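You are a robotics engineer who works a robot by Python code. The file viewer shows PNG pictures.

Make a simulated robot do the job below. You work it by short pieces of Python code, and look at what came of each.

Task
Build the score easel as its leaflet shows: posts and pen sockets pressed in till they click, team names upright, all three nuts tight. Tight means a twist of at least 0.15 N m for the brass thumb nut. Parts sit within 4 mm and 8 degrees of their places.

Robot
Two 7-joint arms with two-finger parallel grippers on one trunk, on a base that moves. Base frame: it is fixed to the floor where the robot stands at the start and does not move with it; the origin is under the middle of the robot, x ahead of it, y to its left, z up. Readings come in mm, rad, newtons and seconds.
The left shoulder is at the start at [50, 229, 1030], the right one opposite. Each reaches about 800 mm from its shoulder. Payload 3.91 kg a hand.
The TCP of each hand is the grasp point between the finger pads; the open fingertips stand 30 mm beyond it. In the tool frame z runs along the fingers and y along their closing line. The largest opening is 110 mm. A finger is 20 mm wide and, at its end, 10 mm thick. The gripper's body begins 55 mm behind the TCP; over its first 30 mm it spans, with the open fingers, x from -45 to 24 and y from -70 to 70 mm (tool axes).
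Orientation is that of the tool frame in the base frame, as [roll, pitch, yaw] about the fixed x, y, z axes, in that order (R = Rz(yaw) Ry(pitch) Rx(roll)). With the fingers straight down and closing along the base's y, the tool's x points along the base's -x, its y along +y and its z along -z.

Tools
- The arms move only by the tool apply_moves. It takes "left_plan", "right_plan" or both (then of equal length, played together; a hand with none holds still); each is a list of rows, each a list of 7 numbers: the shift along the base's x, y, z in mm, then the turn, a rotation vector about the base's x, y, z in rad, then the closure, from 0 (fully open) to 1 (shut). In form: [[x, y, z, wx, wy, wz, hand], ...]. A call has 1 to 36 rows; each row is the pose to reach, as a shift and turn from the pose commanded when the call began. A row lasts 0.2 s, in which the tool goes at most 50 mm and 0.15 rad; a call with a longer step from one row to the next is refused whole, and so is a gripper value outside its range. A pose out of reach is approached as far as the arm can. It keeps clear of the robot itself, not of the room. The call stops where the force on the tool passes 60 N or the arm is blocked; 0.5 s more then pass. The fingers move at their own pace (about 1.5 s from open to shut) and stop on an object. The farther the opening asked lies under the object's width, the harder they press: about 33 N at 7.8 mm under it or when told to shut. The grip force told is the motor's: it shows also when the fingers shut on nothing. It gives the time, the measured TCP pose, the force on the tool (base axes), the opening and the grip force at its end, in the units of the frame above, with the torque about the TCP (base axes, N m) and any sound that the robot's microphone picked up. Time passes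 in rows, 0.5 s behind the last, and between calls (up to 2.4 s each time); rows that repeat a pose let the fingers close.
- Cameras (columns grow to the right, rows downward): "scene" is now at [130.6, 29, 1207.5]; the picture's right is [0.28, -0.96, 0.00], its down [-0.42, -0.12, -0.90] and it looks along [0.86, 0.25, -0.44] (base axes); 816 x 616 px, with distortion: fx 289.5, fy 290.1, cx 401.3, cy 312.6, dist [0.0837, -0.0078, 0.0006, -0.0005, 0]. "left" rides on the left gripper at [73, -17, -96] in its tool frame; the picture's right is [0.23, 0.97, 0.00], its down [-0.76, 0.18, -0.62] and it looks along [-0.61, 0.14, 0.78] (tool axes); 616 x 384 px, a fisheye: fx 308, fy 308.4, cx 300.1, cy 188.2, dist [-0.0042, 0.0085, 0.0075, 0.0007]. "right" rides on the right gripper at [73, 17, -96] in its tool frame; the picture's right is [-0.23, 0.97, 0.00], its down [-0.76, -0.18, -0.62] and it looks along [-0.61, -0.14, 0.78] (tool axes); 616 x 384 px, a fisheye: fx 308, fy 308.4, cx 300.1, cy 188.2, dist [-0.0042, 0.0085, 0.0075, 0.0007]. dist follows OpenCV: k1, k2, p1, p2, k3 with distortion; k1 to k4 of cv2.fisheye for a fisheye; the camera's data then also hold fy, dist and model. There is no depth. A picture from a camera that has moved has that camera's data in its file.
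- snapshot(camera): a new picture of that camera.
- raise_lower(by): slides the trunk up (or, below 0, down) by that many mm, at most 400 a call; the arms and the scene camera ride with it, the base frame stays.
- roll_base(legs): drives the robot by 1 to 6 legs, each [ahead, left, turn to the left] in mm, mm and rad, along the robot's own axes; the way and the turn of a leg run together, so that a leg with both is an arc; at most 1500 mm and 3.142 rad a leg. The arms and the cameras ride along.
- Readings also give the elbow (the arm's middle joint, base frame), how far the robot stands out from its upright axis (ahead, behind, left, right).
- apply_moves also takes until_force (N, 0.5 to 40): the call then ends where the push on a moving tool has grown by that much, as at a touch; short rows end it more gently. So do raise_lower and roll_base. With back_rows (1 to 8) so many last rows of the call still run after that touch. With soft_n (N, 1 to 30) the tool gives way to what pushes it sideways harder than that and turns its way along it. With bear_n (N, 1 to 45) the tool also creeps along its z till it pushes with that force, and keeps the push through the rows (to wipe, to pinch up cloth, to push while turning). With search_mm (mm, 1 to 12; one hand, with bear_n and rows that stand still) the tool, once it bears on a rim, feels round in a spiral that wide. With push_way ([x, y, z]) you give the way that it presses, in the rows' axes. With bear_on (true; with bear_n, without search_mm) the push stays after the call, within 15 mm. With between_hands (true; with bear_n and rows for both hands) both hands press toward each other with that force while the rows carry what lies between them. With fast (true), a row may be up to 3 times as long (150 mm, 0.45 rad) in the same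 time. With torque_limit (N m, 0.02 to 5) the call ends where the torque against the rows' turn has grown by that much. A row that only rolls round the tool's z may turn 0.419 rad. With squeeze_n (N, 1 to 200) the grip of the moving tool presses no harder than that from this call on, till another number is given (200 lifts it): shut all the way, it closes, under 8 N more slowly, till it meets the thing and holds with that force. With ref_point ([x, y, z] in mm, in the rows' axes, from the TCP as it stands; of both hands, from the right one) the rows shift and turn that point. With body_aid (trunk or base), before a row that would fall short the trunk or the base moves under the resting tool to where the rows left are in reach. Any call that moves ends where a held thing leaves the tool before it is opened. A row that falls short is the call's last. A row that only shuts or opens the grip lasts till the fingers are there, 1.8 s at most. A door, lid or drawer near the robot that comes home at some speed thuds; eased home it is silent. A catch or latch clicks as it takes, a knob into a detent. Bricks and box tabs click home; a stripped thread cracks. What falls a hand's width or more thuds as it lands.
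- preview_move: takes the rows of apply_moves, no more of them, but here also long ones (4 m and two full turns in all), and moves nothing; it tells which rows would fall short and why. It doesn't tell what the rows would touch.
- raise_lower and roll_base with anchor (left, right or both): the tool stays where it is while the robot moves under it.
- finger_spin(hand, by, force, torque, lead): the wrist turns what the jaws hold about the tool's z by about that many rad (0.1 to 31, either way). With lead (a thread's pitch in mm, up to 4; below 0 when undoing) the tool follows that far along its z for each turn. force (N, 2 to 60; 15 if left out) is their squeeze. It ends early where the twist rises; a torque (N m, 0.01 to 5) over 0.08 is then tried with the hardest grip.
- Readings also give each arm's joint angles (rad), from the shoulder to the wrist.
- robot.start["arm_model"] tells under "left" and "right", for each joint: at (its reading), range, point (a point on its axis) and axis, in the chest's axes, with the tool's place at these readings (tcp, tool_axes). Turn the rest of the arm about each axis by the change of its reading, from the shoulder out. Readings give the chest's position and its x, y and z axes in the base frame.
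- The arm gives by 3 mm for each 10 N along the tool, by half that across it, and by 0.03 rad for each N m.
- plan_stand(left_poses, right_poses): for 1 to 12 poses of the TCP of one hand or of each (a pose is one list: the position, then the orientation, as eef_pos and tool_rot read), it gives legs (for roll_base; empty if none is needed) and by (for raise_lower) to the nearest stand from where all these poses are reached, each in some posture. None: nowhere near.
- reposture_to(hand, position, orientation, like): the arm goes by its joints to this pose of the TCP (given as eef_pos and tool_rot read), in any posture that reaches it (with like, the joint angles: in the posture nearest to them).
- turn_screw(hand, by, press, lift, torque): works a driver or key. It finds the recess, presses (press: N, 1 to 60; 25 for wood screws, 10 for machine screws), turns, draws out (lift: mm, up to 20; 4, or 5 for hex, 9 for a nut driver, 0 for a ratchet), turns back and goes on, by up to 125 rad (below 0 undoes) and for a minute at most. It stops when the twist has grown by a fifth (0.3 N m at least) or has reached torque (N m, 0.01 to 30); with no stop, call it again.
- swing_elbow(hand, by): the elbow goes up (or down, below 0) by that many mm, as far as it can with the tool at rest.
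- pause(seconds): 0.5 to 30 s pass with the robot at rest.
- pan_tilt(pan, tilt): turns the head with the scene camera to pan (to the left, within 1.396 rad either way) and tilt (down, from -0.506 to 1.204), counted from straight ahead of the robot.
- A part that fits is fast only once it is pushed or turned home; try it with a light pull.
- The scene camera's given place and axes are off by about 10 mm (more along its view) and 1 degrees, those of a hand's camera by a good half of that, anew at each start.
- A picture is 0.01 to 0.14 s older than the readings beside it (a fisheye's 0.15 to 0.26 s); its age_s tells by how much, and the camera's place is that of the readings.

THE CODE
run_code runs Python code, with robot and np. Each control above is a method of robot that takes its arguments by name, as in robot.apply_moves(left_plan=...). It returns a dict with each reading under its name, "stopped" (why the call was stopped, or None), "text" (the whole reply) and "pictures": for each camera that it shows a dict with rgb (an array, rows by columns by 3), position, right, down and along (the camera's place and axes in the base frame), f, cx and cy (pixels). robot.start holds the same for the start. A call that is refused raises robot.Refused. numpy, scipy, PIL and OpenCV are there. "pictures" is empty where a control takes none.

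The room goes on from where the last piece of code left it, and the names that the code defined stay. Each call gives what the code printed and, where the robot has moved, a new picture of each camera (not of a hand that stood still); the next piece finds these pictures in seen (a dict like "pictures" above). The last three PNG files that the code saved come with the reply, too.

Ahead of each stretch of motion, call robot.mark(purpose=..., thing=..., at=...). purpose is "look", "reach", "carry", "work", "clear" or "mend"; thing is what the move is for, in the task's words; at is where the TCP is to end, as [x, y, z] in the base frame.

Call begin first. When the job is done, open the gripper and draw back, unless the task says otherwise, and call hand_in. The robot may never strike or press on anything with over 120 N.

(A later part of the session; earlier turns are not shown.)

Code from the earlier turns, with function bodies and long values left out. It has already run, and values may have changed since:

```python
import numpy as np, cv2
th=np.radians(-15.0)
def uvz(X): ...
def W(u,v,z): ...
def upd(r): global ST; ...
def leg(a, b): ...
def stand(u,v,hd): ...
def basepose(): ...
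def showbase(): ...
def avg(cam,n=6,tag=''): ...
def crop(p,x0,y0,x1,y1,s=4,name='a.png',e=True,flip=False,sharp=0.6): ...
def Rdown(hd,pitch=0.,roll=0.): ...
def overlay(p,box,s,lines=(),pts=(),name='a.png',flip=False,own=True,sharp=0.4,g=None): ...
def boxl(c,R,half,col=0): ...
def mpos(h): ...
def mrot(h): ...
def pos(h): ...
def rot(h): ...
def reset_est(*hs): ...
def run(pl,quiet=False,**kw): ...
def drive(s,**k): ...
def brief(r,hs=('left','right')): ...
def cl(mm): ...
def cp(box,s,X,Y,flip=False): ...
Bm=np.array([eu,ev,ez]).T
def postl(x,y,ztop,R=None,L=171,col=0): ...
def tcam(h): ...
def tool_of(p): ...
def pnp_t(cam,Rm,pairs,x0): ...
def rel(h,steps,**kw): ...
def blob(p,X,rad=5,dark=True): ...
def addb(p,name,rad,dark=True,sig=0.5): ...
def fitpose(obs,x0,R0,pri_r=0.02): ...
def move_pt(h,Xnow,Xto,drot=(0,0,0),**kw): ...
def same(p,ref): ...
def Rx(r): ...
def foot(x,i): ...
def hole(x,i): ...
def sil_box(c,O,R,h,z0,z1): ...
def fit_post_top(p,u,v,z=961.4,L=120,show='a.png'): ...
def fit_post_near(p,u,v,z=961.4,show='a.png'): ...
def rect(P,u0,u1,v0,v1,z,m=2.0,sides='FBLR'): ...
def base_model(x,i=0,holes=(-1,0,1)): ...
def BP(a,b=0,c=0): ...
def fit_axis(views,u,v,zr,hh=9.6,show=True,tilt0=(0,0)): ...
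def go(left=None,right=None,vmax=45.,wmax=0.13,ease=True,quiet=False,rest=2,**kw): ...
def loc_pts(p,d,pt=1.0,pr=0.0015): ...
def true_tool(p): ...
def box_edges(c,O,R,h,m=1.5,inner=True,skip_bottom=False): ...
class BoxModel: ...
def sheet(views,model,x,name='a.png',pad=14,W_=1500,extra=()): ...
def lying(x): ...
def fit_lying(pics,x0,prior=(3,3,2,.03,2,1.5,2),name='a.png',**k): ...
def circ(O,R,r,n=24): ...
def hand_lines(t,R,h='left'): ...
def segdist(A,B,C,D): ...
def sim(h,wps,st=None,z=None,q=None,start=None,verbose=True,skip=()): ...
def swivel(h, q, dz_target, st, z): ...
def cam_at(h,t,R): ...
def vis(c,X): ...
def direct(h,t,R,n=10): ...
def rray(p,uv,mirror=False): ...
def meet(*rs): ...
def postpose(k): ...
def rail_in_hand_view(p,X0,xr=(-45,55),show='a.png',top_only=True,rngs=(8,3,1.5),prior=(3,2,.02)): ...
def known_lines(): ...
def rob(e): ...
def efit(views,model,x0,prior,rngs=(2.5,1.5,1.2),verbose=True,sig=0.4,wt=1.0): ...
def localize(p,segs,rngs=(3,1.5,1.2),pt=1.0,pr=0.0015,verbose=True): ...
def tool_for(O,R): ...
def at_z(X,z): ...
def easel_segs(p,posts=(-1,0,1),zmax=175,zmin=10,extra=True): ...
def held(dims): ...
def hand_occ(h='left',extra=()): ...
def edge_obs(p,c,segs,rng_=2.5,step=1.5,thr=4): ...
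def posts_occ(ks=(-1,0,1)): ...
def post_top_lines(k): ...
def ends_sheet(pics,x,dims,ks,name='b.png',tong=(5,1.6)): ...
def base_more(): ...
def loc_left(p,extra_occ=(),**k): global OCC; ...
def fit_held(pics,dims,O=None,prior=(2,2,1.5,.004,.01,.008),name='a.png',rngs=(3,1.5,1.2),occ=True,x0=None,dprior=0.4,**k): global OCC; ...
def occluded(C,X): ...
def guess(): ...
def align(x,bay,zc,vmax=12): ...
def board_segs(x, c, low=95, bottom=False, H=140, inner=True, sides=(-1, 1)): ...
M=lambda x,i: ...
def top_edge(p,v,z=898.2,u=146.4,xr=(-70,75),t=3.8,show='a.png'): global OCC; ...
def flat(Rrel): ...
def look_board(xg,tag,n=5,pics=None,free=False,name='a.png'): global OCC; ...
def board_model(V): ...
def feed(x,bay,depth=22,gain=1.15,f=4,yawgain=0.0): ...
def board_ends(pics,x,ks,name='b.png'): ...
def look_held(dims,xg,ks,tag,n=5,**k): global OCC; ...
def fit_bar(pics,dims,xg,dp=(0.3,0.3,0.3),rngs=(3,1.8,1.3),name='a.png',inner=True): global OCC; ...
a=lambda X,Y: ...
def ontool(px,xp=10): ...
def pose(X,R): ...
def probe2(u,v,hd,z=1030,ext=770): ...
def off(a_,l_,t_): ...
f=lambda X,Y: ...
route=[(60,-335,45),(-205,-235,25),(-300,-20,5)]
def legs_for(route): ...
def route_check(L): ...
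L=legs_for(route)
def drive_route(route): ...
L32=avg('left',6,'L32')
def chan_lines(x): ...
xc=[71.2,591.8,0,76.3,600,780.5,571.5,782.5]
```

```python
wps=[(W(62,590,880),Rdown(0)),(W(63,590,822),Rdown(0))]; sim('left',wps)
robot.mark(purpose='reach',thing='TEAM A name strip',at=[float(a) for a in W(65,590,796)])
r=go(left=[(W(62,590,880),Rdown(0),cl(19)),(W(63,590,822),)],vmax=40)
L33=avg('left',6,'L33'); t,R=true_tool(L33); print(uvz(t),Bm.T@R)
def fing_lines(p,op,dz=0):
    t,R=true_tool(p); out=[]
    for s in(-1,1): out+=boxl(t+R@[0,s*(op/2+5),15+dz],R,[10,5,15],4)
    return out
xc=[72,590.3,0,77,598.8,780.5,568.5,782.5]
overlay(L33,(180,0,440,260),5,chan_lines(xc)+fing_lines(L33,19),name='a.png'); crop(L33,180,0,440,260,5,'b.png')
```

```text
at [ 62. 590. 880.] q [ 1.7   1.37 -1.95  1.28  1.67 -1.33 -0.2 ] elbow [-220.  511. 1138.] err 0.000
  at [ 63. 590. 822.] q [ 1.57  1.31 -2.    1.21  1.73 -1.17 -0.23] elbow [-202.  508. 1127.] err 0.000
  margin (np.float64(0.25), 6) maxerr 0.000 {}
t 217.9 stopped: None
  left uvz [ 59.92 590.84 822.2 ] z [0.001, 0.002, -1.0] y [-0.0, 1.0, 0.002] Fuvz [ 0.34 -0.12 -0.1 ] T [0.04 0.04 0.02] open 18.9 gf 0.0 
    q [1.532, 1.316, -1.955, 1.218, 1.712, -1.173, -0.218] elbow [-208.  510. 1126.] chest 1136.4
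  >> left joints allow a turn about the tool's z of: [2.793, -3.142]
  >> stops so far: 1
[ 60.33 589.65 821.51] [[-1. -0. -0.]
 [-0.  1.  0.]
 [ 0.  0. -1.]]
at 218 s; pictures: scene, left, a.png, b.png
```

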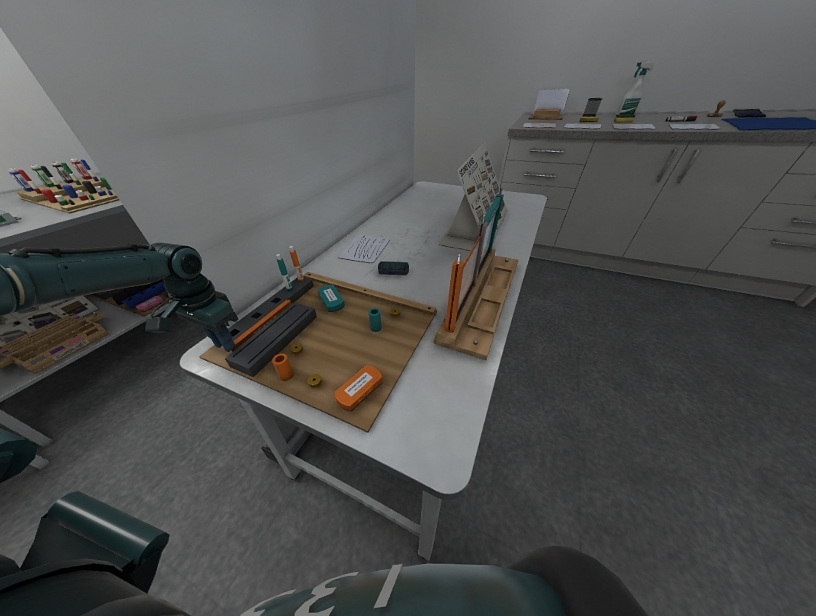

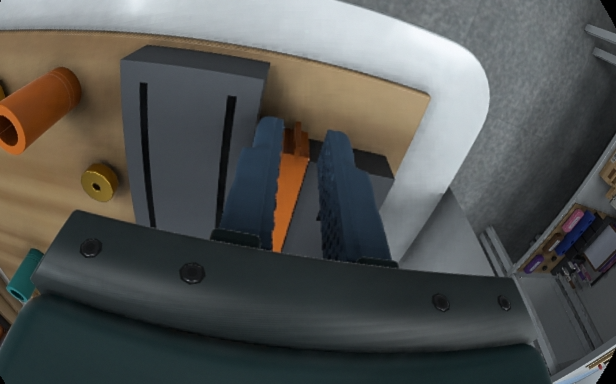

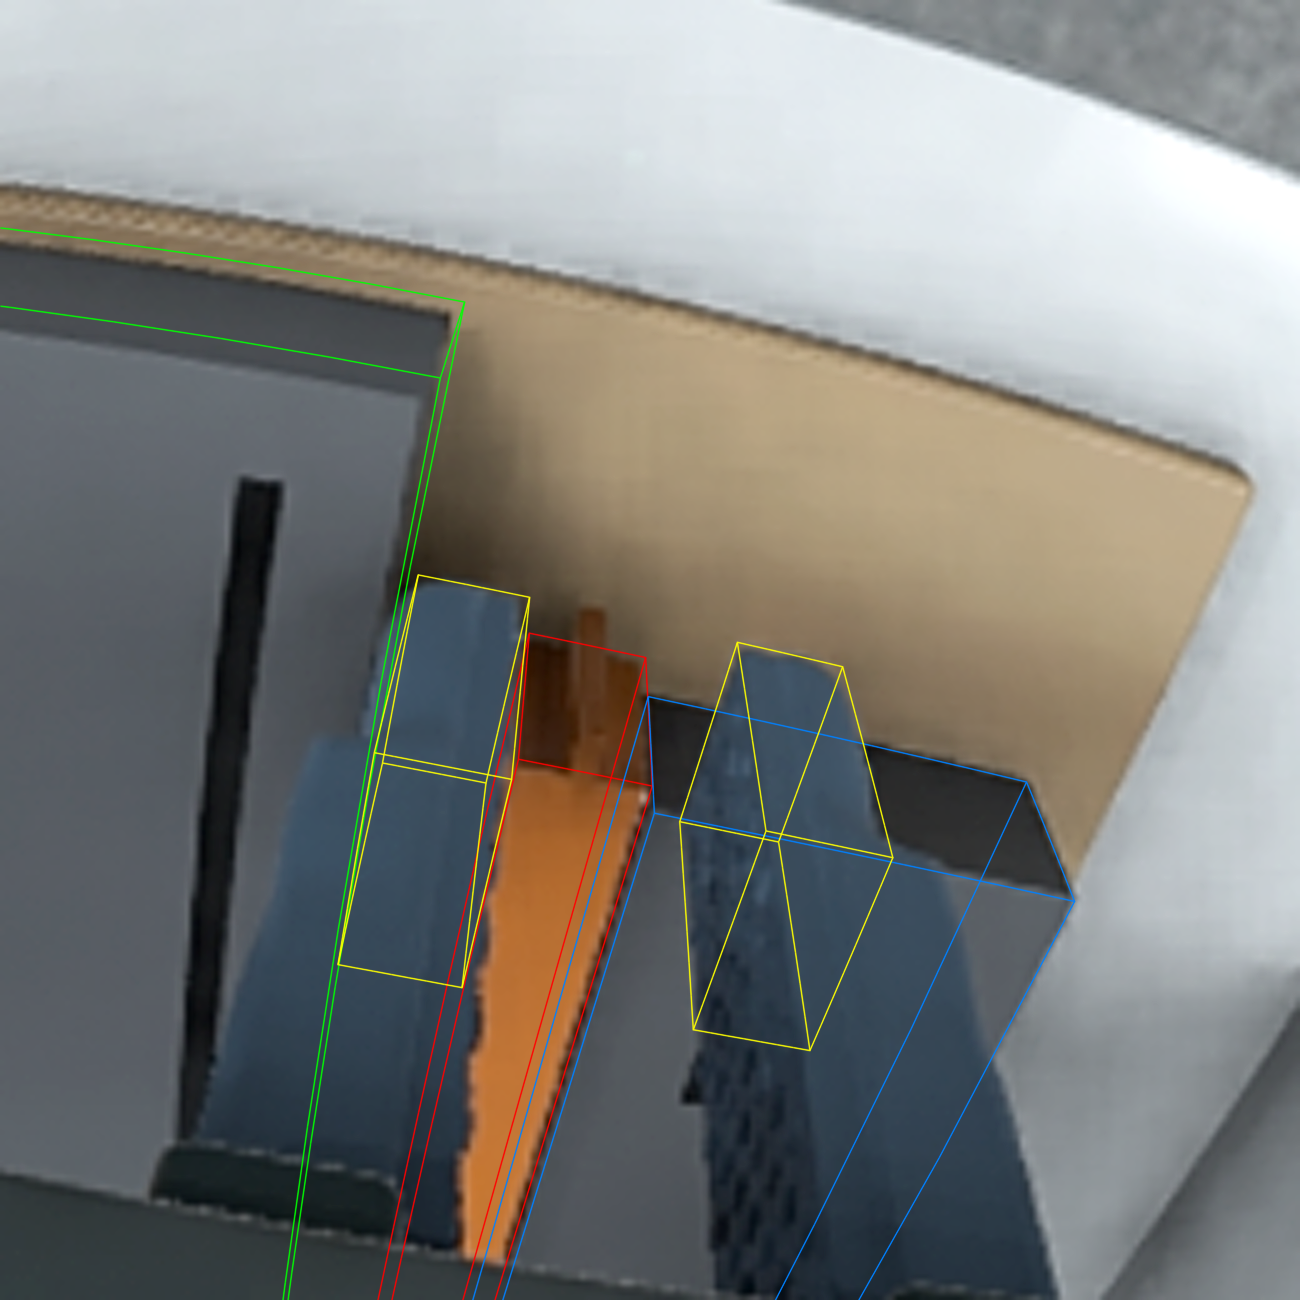

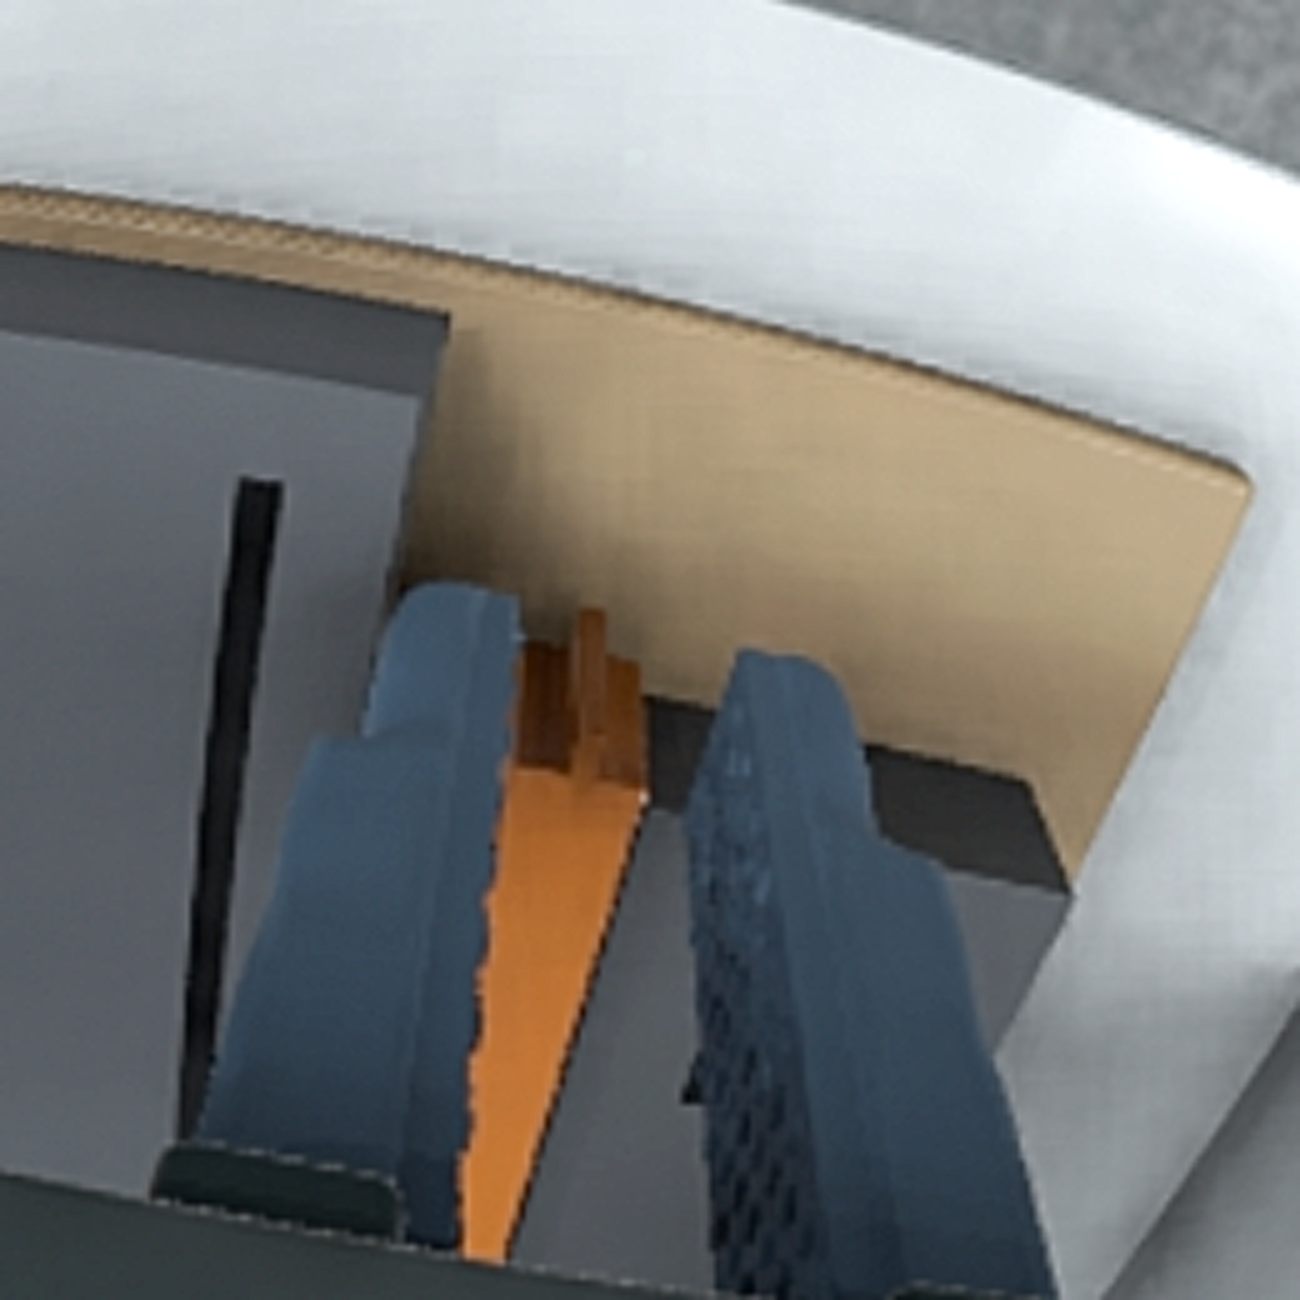

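```python
r=rel('left',[((2.5,0.4,-4),),((3.8,0.6,-8),),((3.8,0.6,-13),),((3.8,0.6,-18),),((3.8,0.6,-23),),((4.2,0.6,-27),),((5.5,0.6,-27),),((6.7,0.6,-27),),((7.8,0.6,-27),),((7.8,0.6,-27),)],until_force=2.5)
L34=avg('left',4,'L34'); t,R=true_tool(L34); print(uvz(t))
overlay(L34,(180,40,440,300),5,chan_lines([73,589.7,0,76.7,598.5,780.5,567.2,782.5])+fing_lines(L34,19),name='a.png')
```

```text
t 219.2 stopped: stopped in row 4 (left hand): the force on the tool changed by as much as was asked; the commanded pose now lies on the row's line, as far along as the tool got
  left uvz [ 64.92 590.73 812.4 ] z [0.001, 0.004, -1.0] y [-0.0, 1.0, 0.004] Fuvz [-0.5  -0.45  0.6 ] T [-0.   -0.02 -0.02] open 18.9 gf 0.0 
    q [1.501, 1.285, -1.95, 1.178, 1.73, -1.152, -0.229] elbow [-195.  508. 1124.] chest 1136.4
  >> left joints allow a turn about the tool's z of: [2.618, -3.142]
  >> stops so far: 1
  >> stopped in row 4 (left hand): the force on the tool changed by as much as was asked; the commanded pose now lies on the row's line, as far along as the tool got
[ 66.59 590.53 812.77]
at 219 s; pictures: scene, left, a.png
```

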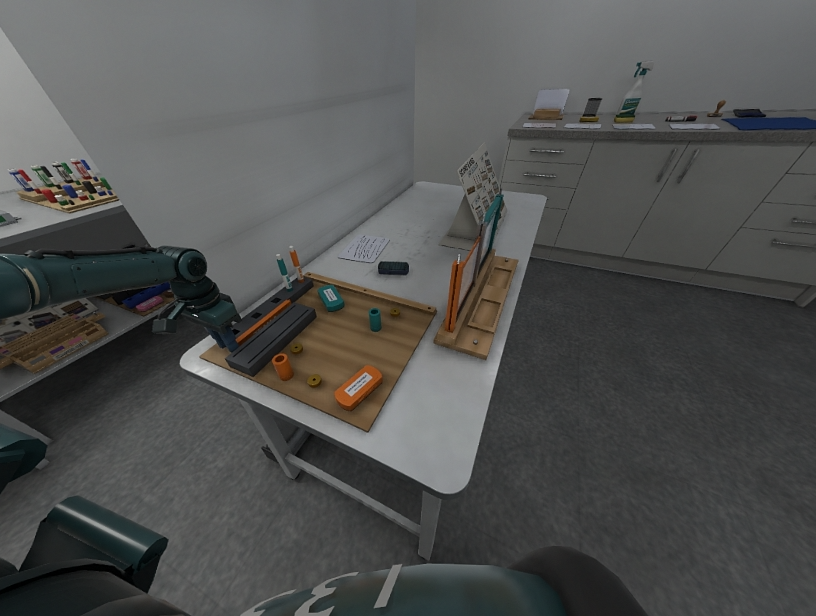

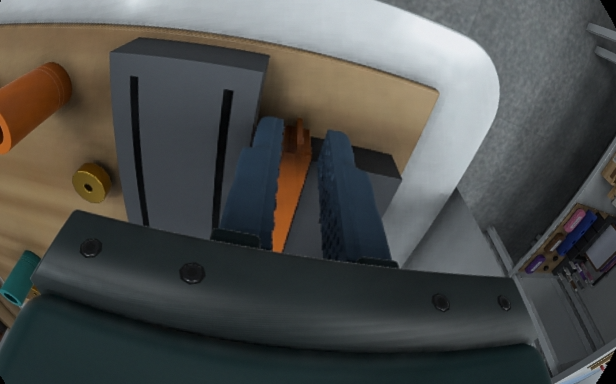

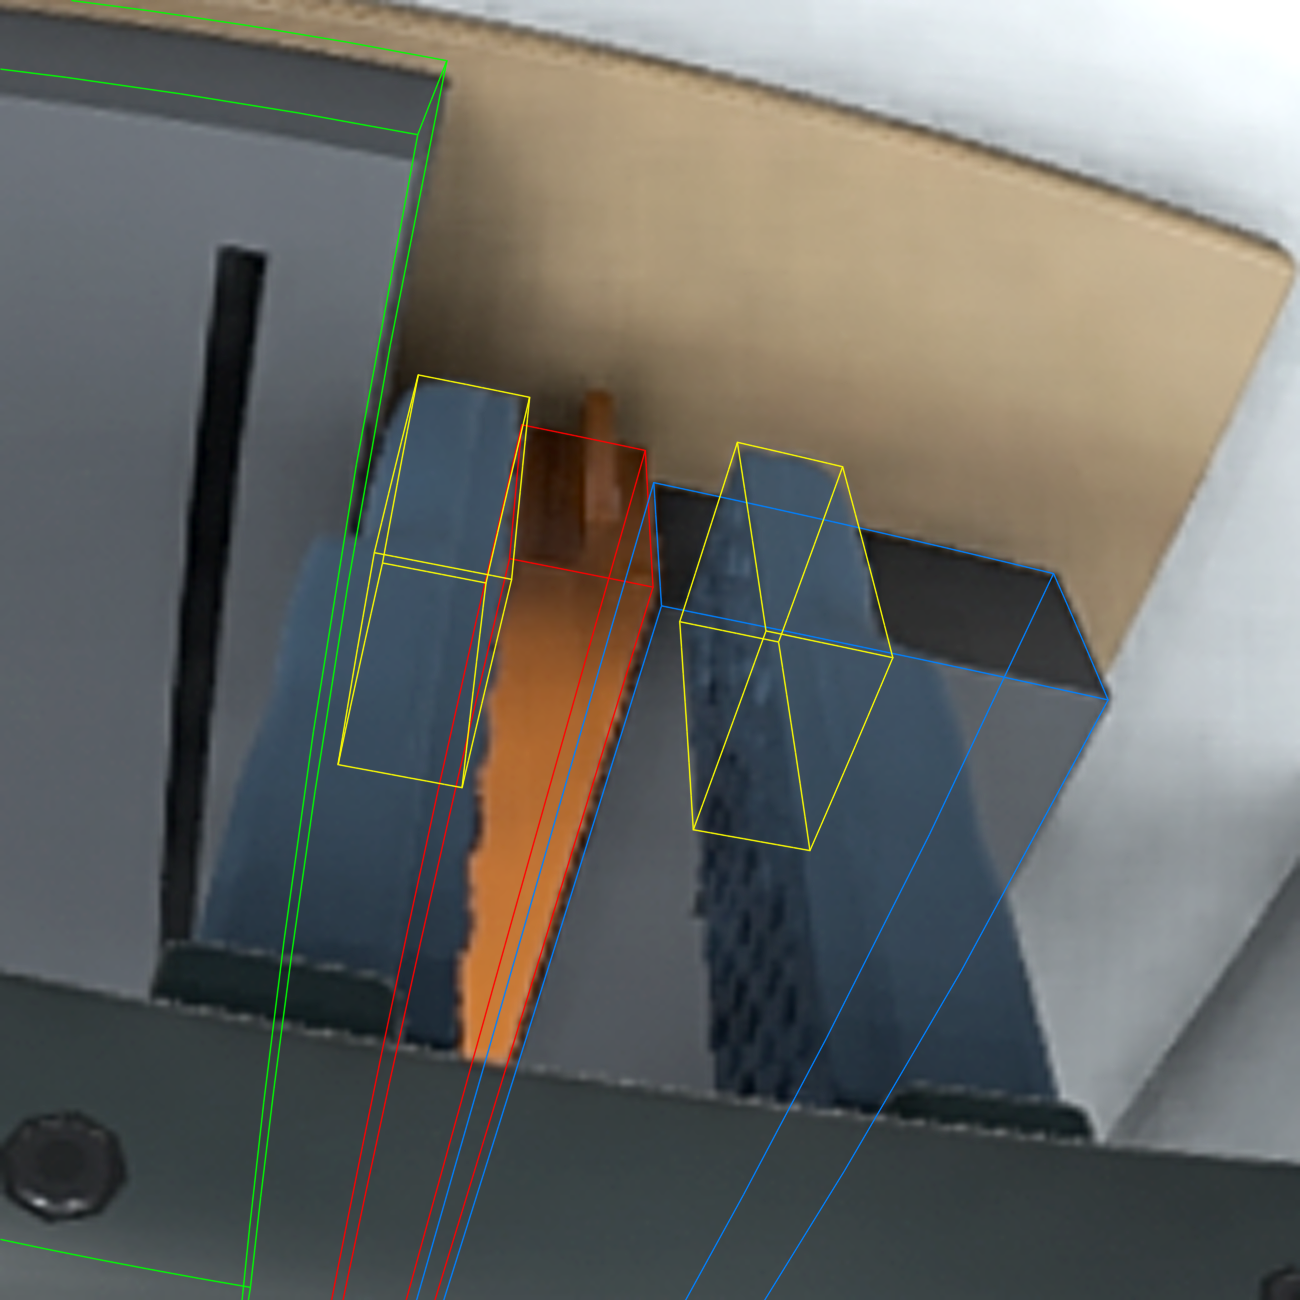

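```python
r=rel('left',[((-2,0,0.5),),((-3,0,0),),((-3,0,-3),),((-3,0,-7),),((-3,0,-12),),((-3,0,-17),),((-3,0,-17),),((-3,0,-17),)],until_force=3)
L34=avg('left',4,'L34'); t,R=true_tool(L34); print(uvz(t))
overlay(L34,(180,40,440,300),5,chan_lines([73,589.7,0,76.7,598.5,780.5,567.2,782.5])+fing_lines(L34,19),name='a.png')
```

```text
t 220.9 stopped: None
  left uvz [ 65.11 590.78 796.9 ] z [0.001, 0.002, -1.0] y [-0.0, 1.0, 0.002] Fuvz [0.39 0.1  0.1 ] T [-0.02 -0.01 -0.02] open 18.9 gf 0.1 
    q [1.456, 1.269, -1.951, 1.157, 1.745, -1.11, -0.237] elbow [-191.  504. 1116.] chest 1136.4
  >> left joints allow a turn about the tool's z of: [2.618, -3.142]
  >> stops so far: 1
[ 64.03 589.82 794.93]
at 221 s; pictures: scene, left, a.png
```

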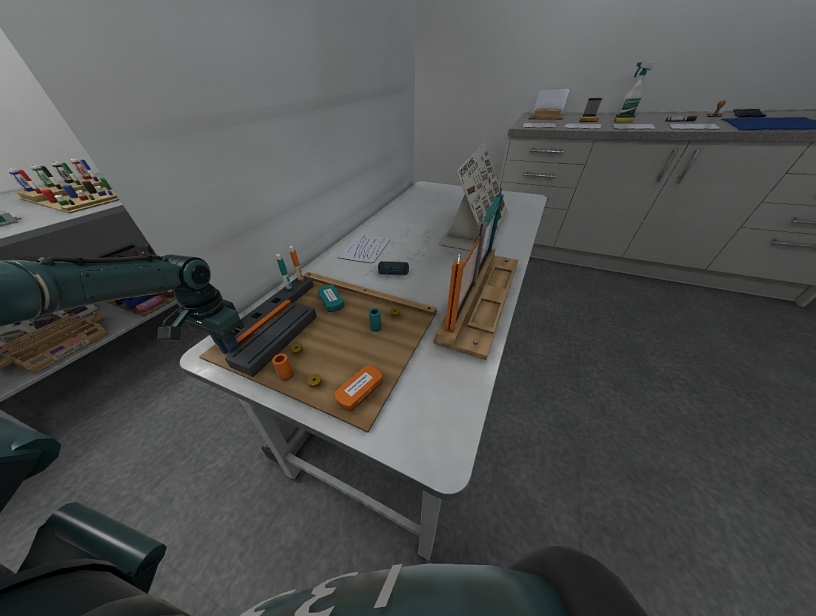

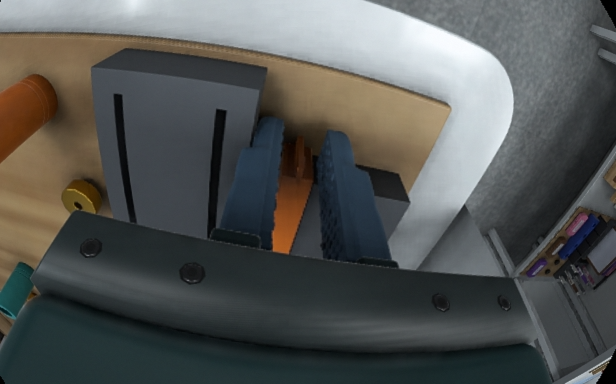

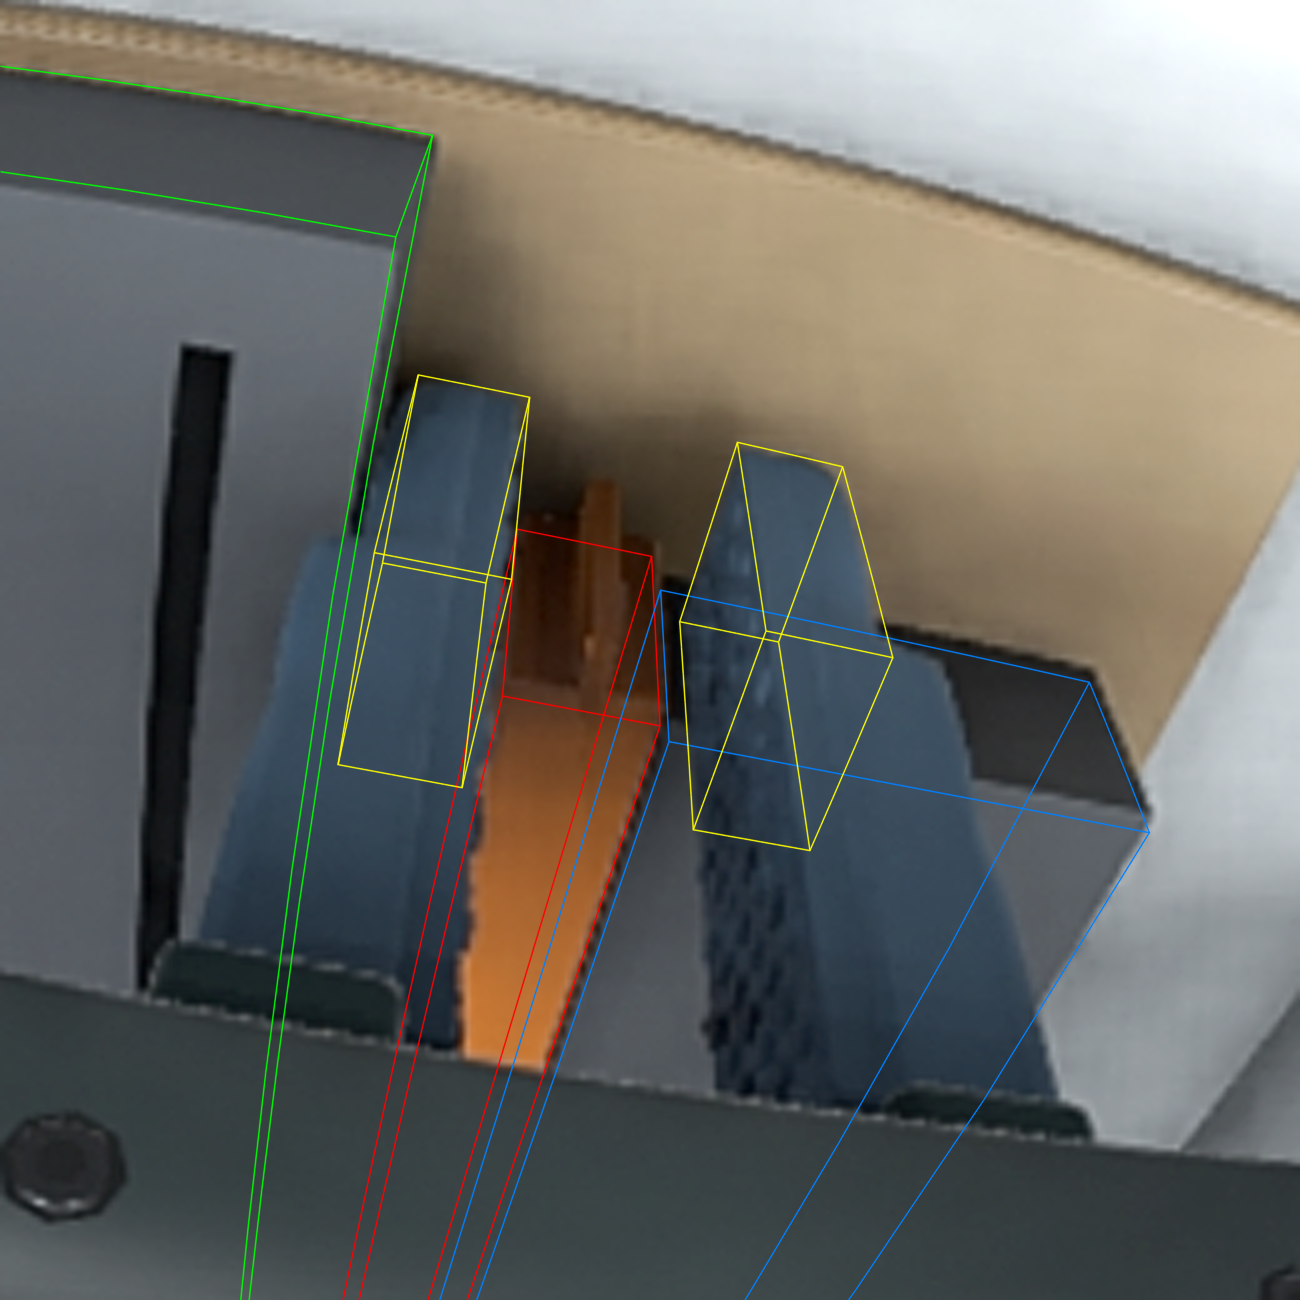

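```python
r=rel('left',[((0.8,0.4,0),),((1.6,0.6,0),),((1.6,0.6,0),)],until_force=2,quiet=True); print(r['stopped'])
r=rel('left',[((0,0,0),None,1.0)]*2,squeeze_n=12)
L34=avg('left',4,'L34'); crop(L34,180,40,440,300,5,'a.png')
```

```text
stopped in row 3 (left hand): the force on the tool changed by as much as was asked; the commanded pose now lies on the row's line, as far along as the tool got
t 223.7 stopped: None
  left uvz [ 65.17 591.73 795.9 ] z [0.001, 0.002, -1.0] y [-0.0, 1.0, 0.002] Fuvz [ 0.08 -0.29  0.2 ] T [-0.03  0.    0.02] open 13.4 gf 9.6 
    q [1.454, 1.267, -1.95, 1.152, 1.747, -1.112, -0.239] elbow [-194.  505. 1118.] chest 1136.4
  >> left joints allow a turn about the tool's z of: [2.618, -3.142]
  >> stops so far: 1
at 224 s; pictures: scene, left, a.png
```

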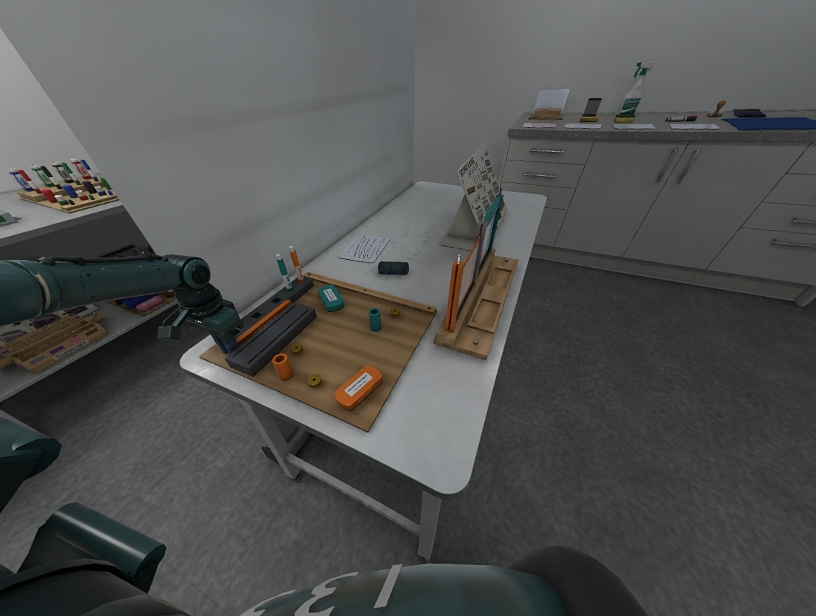

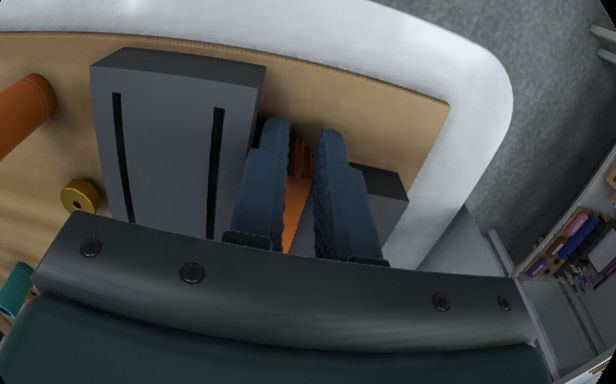

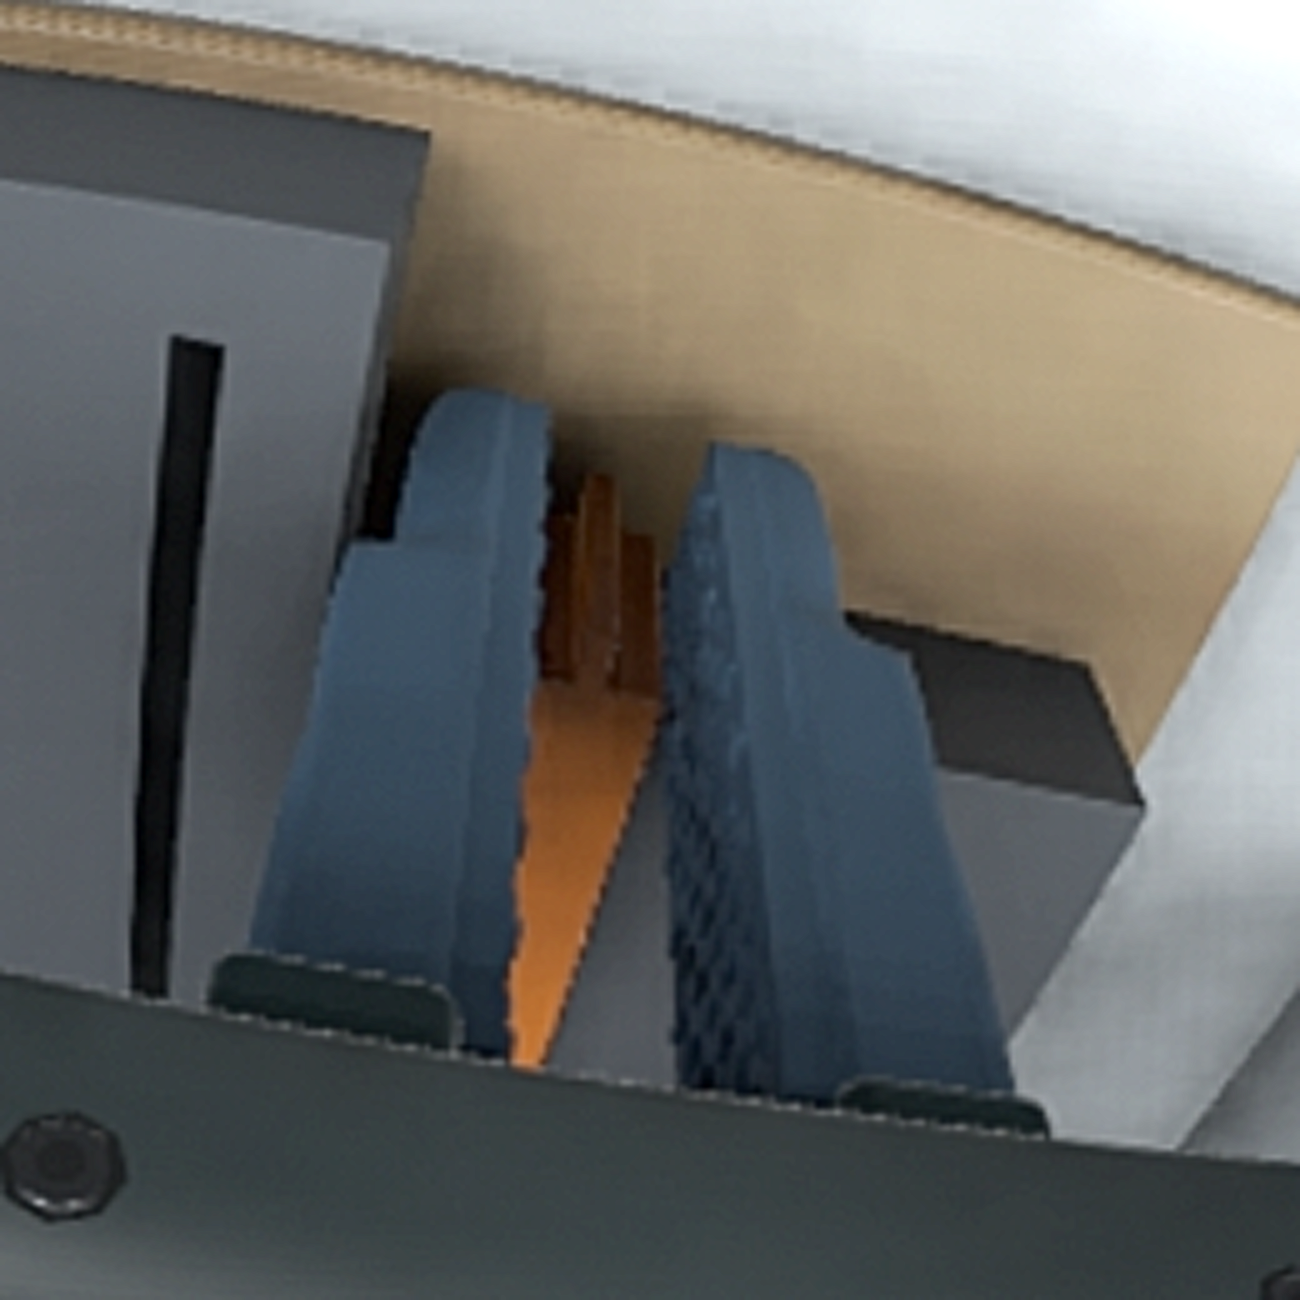

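```python
robot.mark(purpose='work',thing='TEAM A name strip',at=[float(a) for a in W(-32,590,796)])
r=rel('left',[((-d,-0.8,0.6),) for d in (2,7,15,26,38,50,62,74,85,93,97,97,97)])
L35=avg('left',4,'L35'); S28=avg('scene',6,'S28'); t,R=true_tool(L35); print(uvz(t))
overlay(L35,(180,40,440,300),5,chan_lines([73-97,589.7,0,76.7,598.5,780.5,567.2,782.5])+fing_lines(L35,13.4),name='a.png')
crop(S28,150,280,320,400,8,'b.png')
```

```text
t 226.4 stopped: None
  left uvz [-29.69 589.5  796.7 ] z [-0.001, 0.002, -1.0] y [-0.0, 1.0, 0.002] Fuvz [ 0.34 -0.12  0.  ] T [-0.03  0.06 -0.02] open 13.4 gf 9.6 
    q [1.44, 1.576, -1.929, 1.485, 1.613, -1.084, -0.192] elbow [-289.  517. 1128.] chest 1136.4
  >> left joints allow a turn about the tool's z of: [2.793, -3.142]
  >> stops so far: 1
[-31.04 588.57 796.69]
at 226 s; pictures: scene, left, a.png, b.png
```

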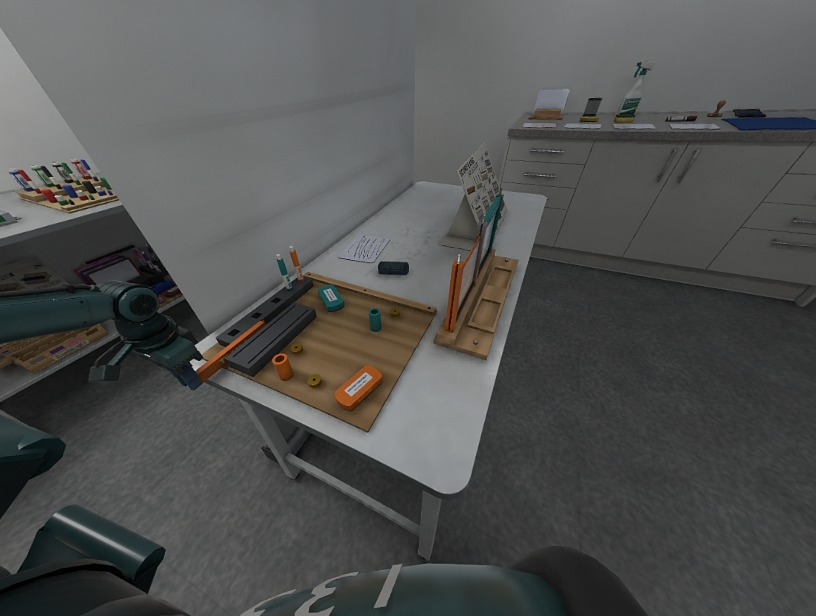

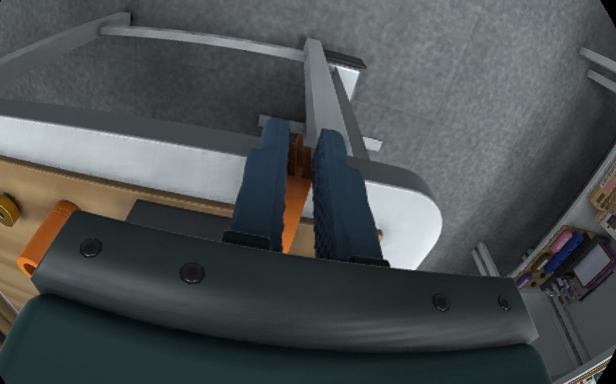

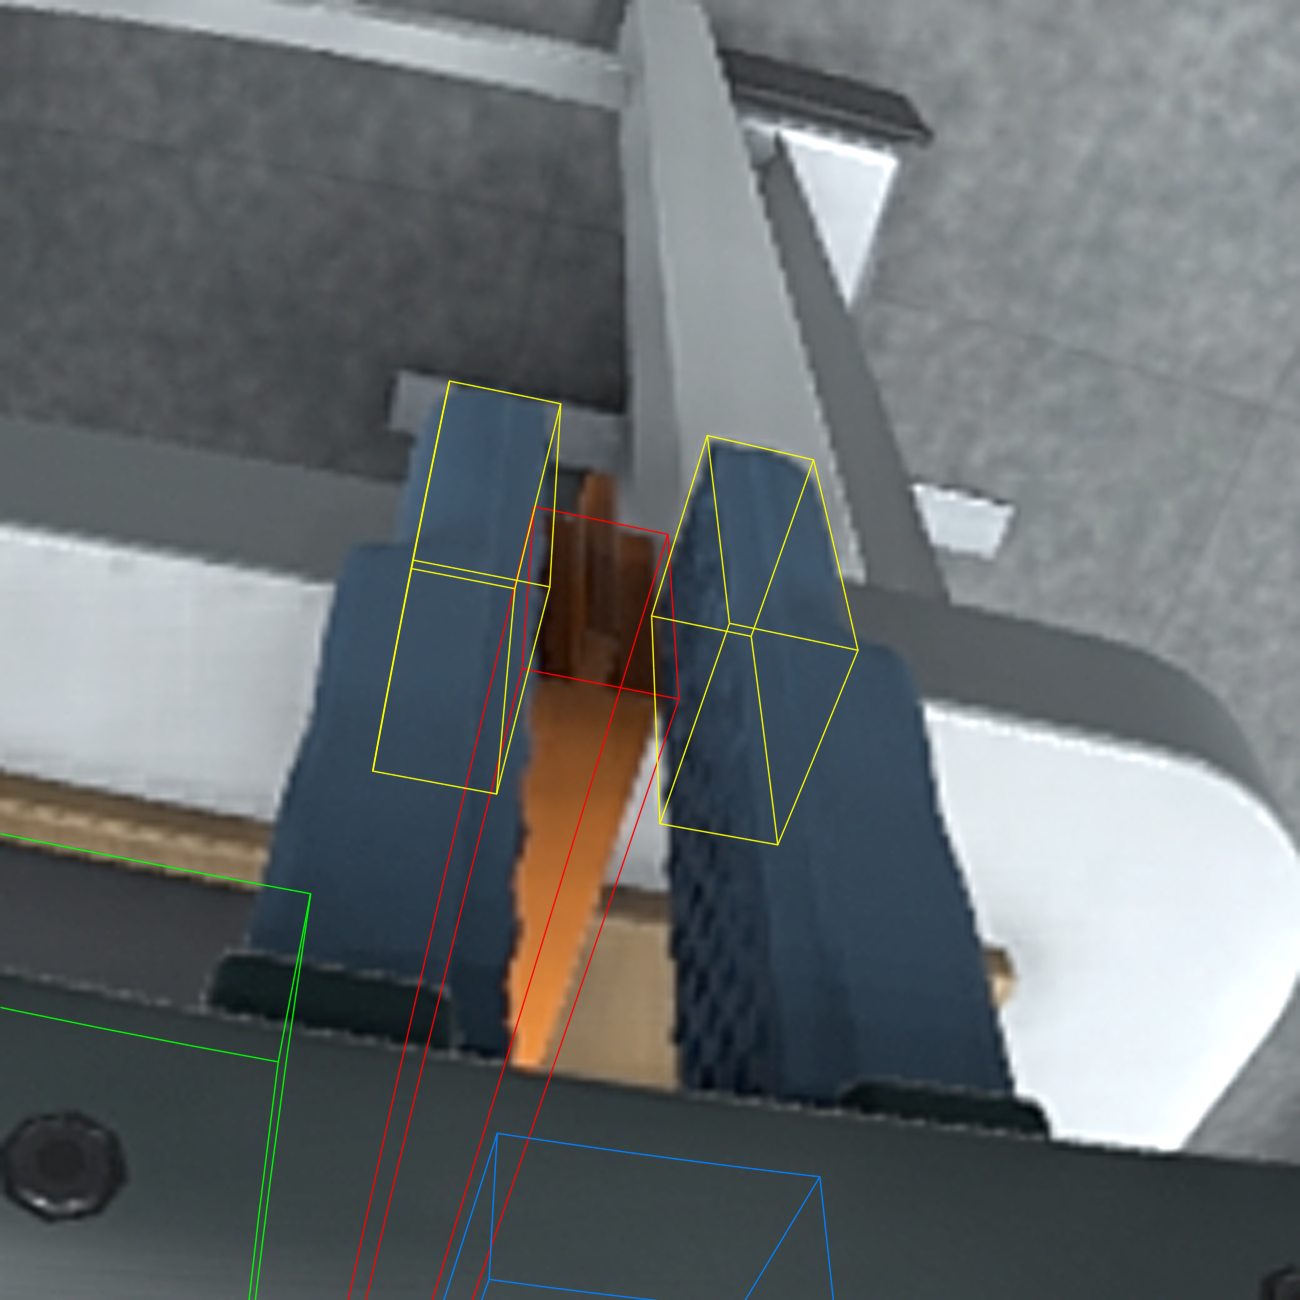

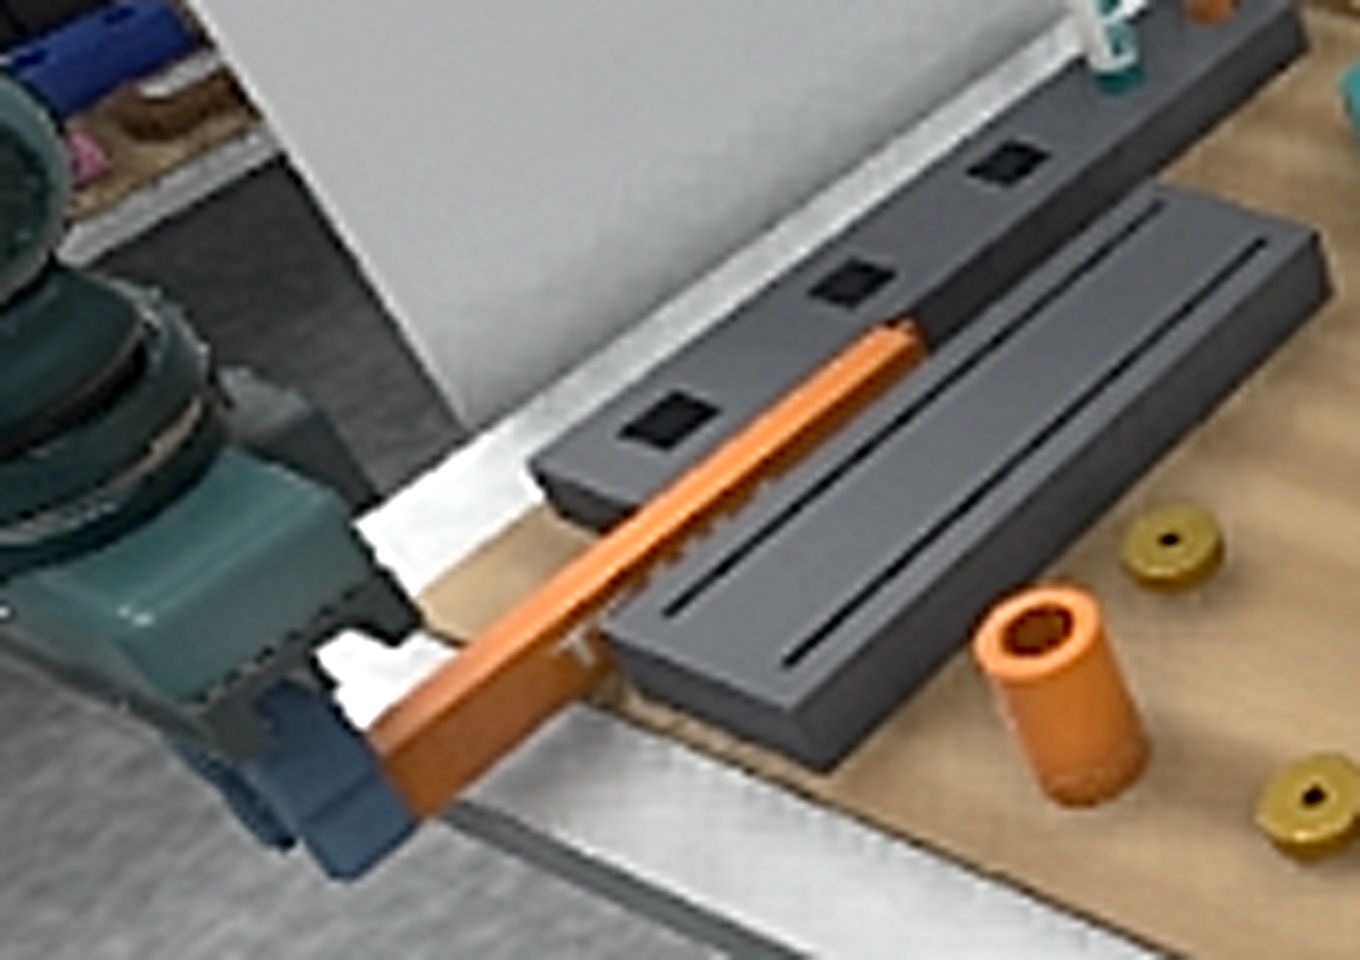

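```python
robot.mark(purpose='reach',thing='TEAM A name strip',at=[float(a) for a in W(60,590,794)])
rel('left',[((0,0,0),None,cl(19))],quiet=True)
r=rel('left',[((d,0.6,-1.5),) for d in (4,14,28,42,56,68,79,87,90,90)],until_force=3)
L36=avg('left',4,'L36'); t,R=true_tool(L36); print(uvz(t))
overlay(L36,(180,0,440,260),5,chan_lines([73-95.5,589.2,0,76.7,598.5,780.5,567.2,782.5])+fing_lines(L36,19),name='a.png')
```

```text
t 231.1 stopped: None
  left uvz [ 59.67 591.39 795.2 ] z [-0.003, 0.003, -1.0] y [-0.005, 1.0, 0.003] Fuvz [ 0.01 -0.41  0.7 ] T [-0.01 -0.01  0.  ] open 19.2 gf 0.1 
    q [1.447, 1.279, -1.948, 1.168, 1.74, -1.105, -0.237] elbow [-197.  506. 1116.] chest 1137.9
  >> left joints allow a turn about the tool's z of: [2.618, -3.142]
  >> stops so far: 1
[ 59.53 589.84 792.72]
at 231 s; pictures: scene, left, a.png
```

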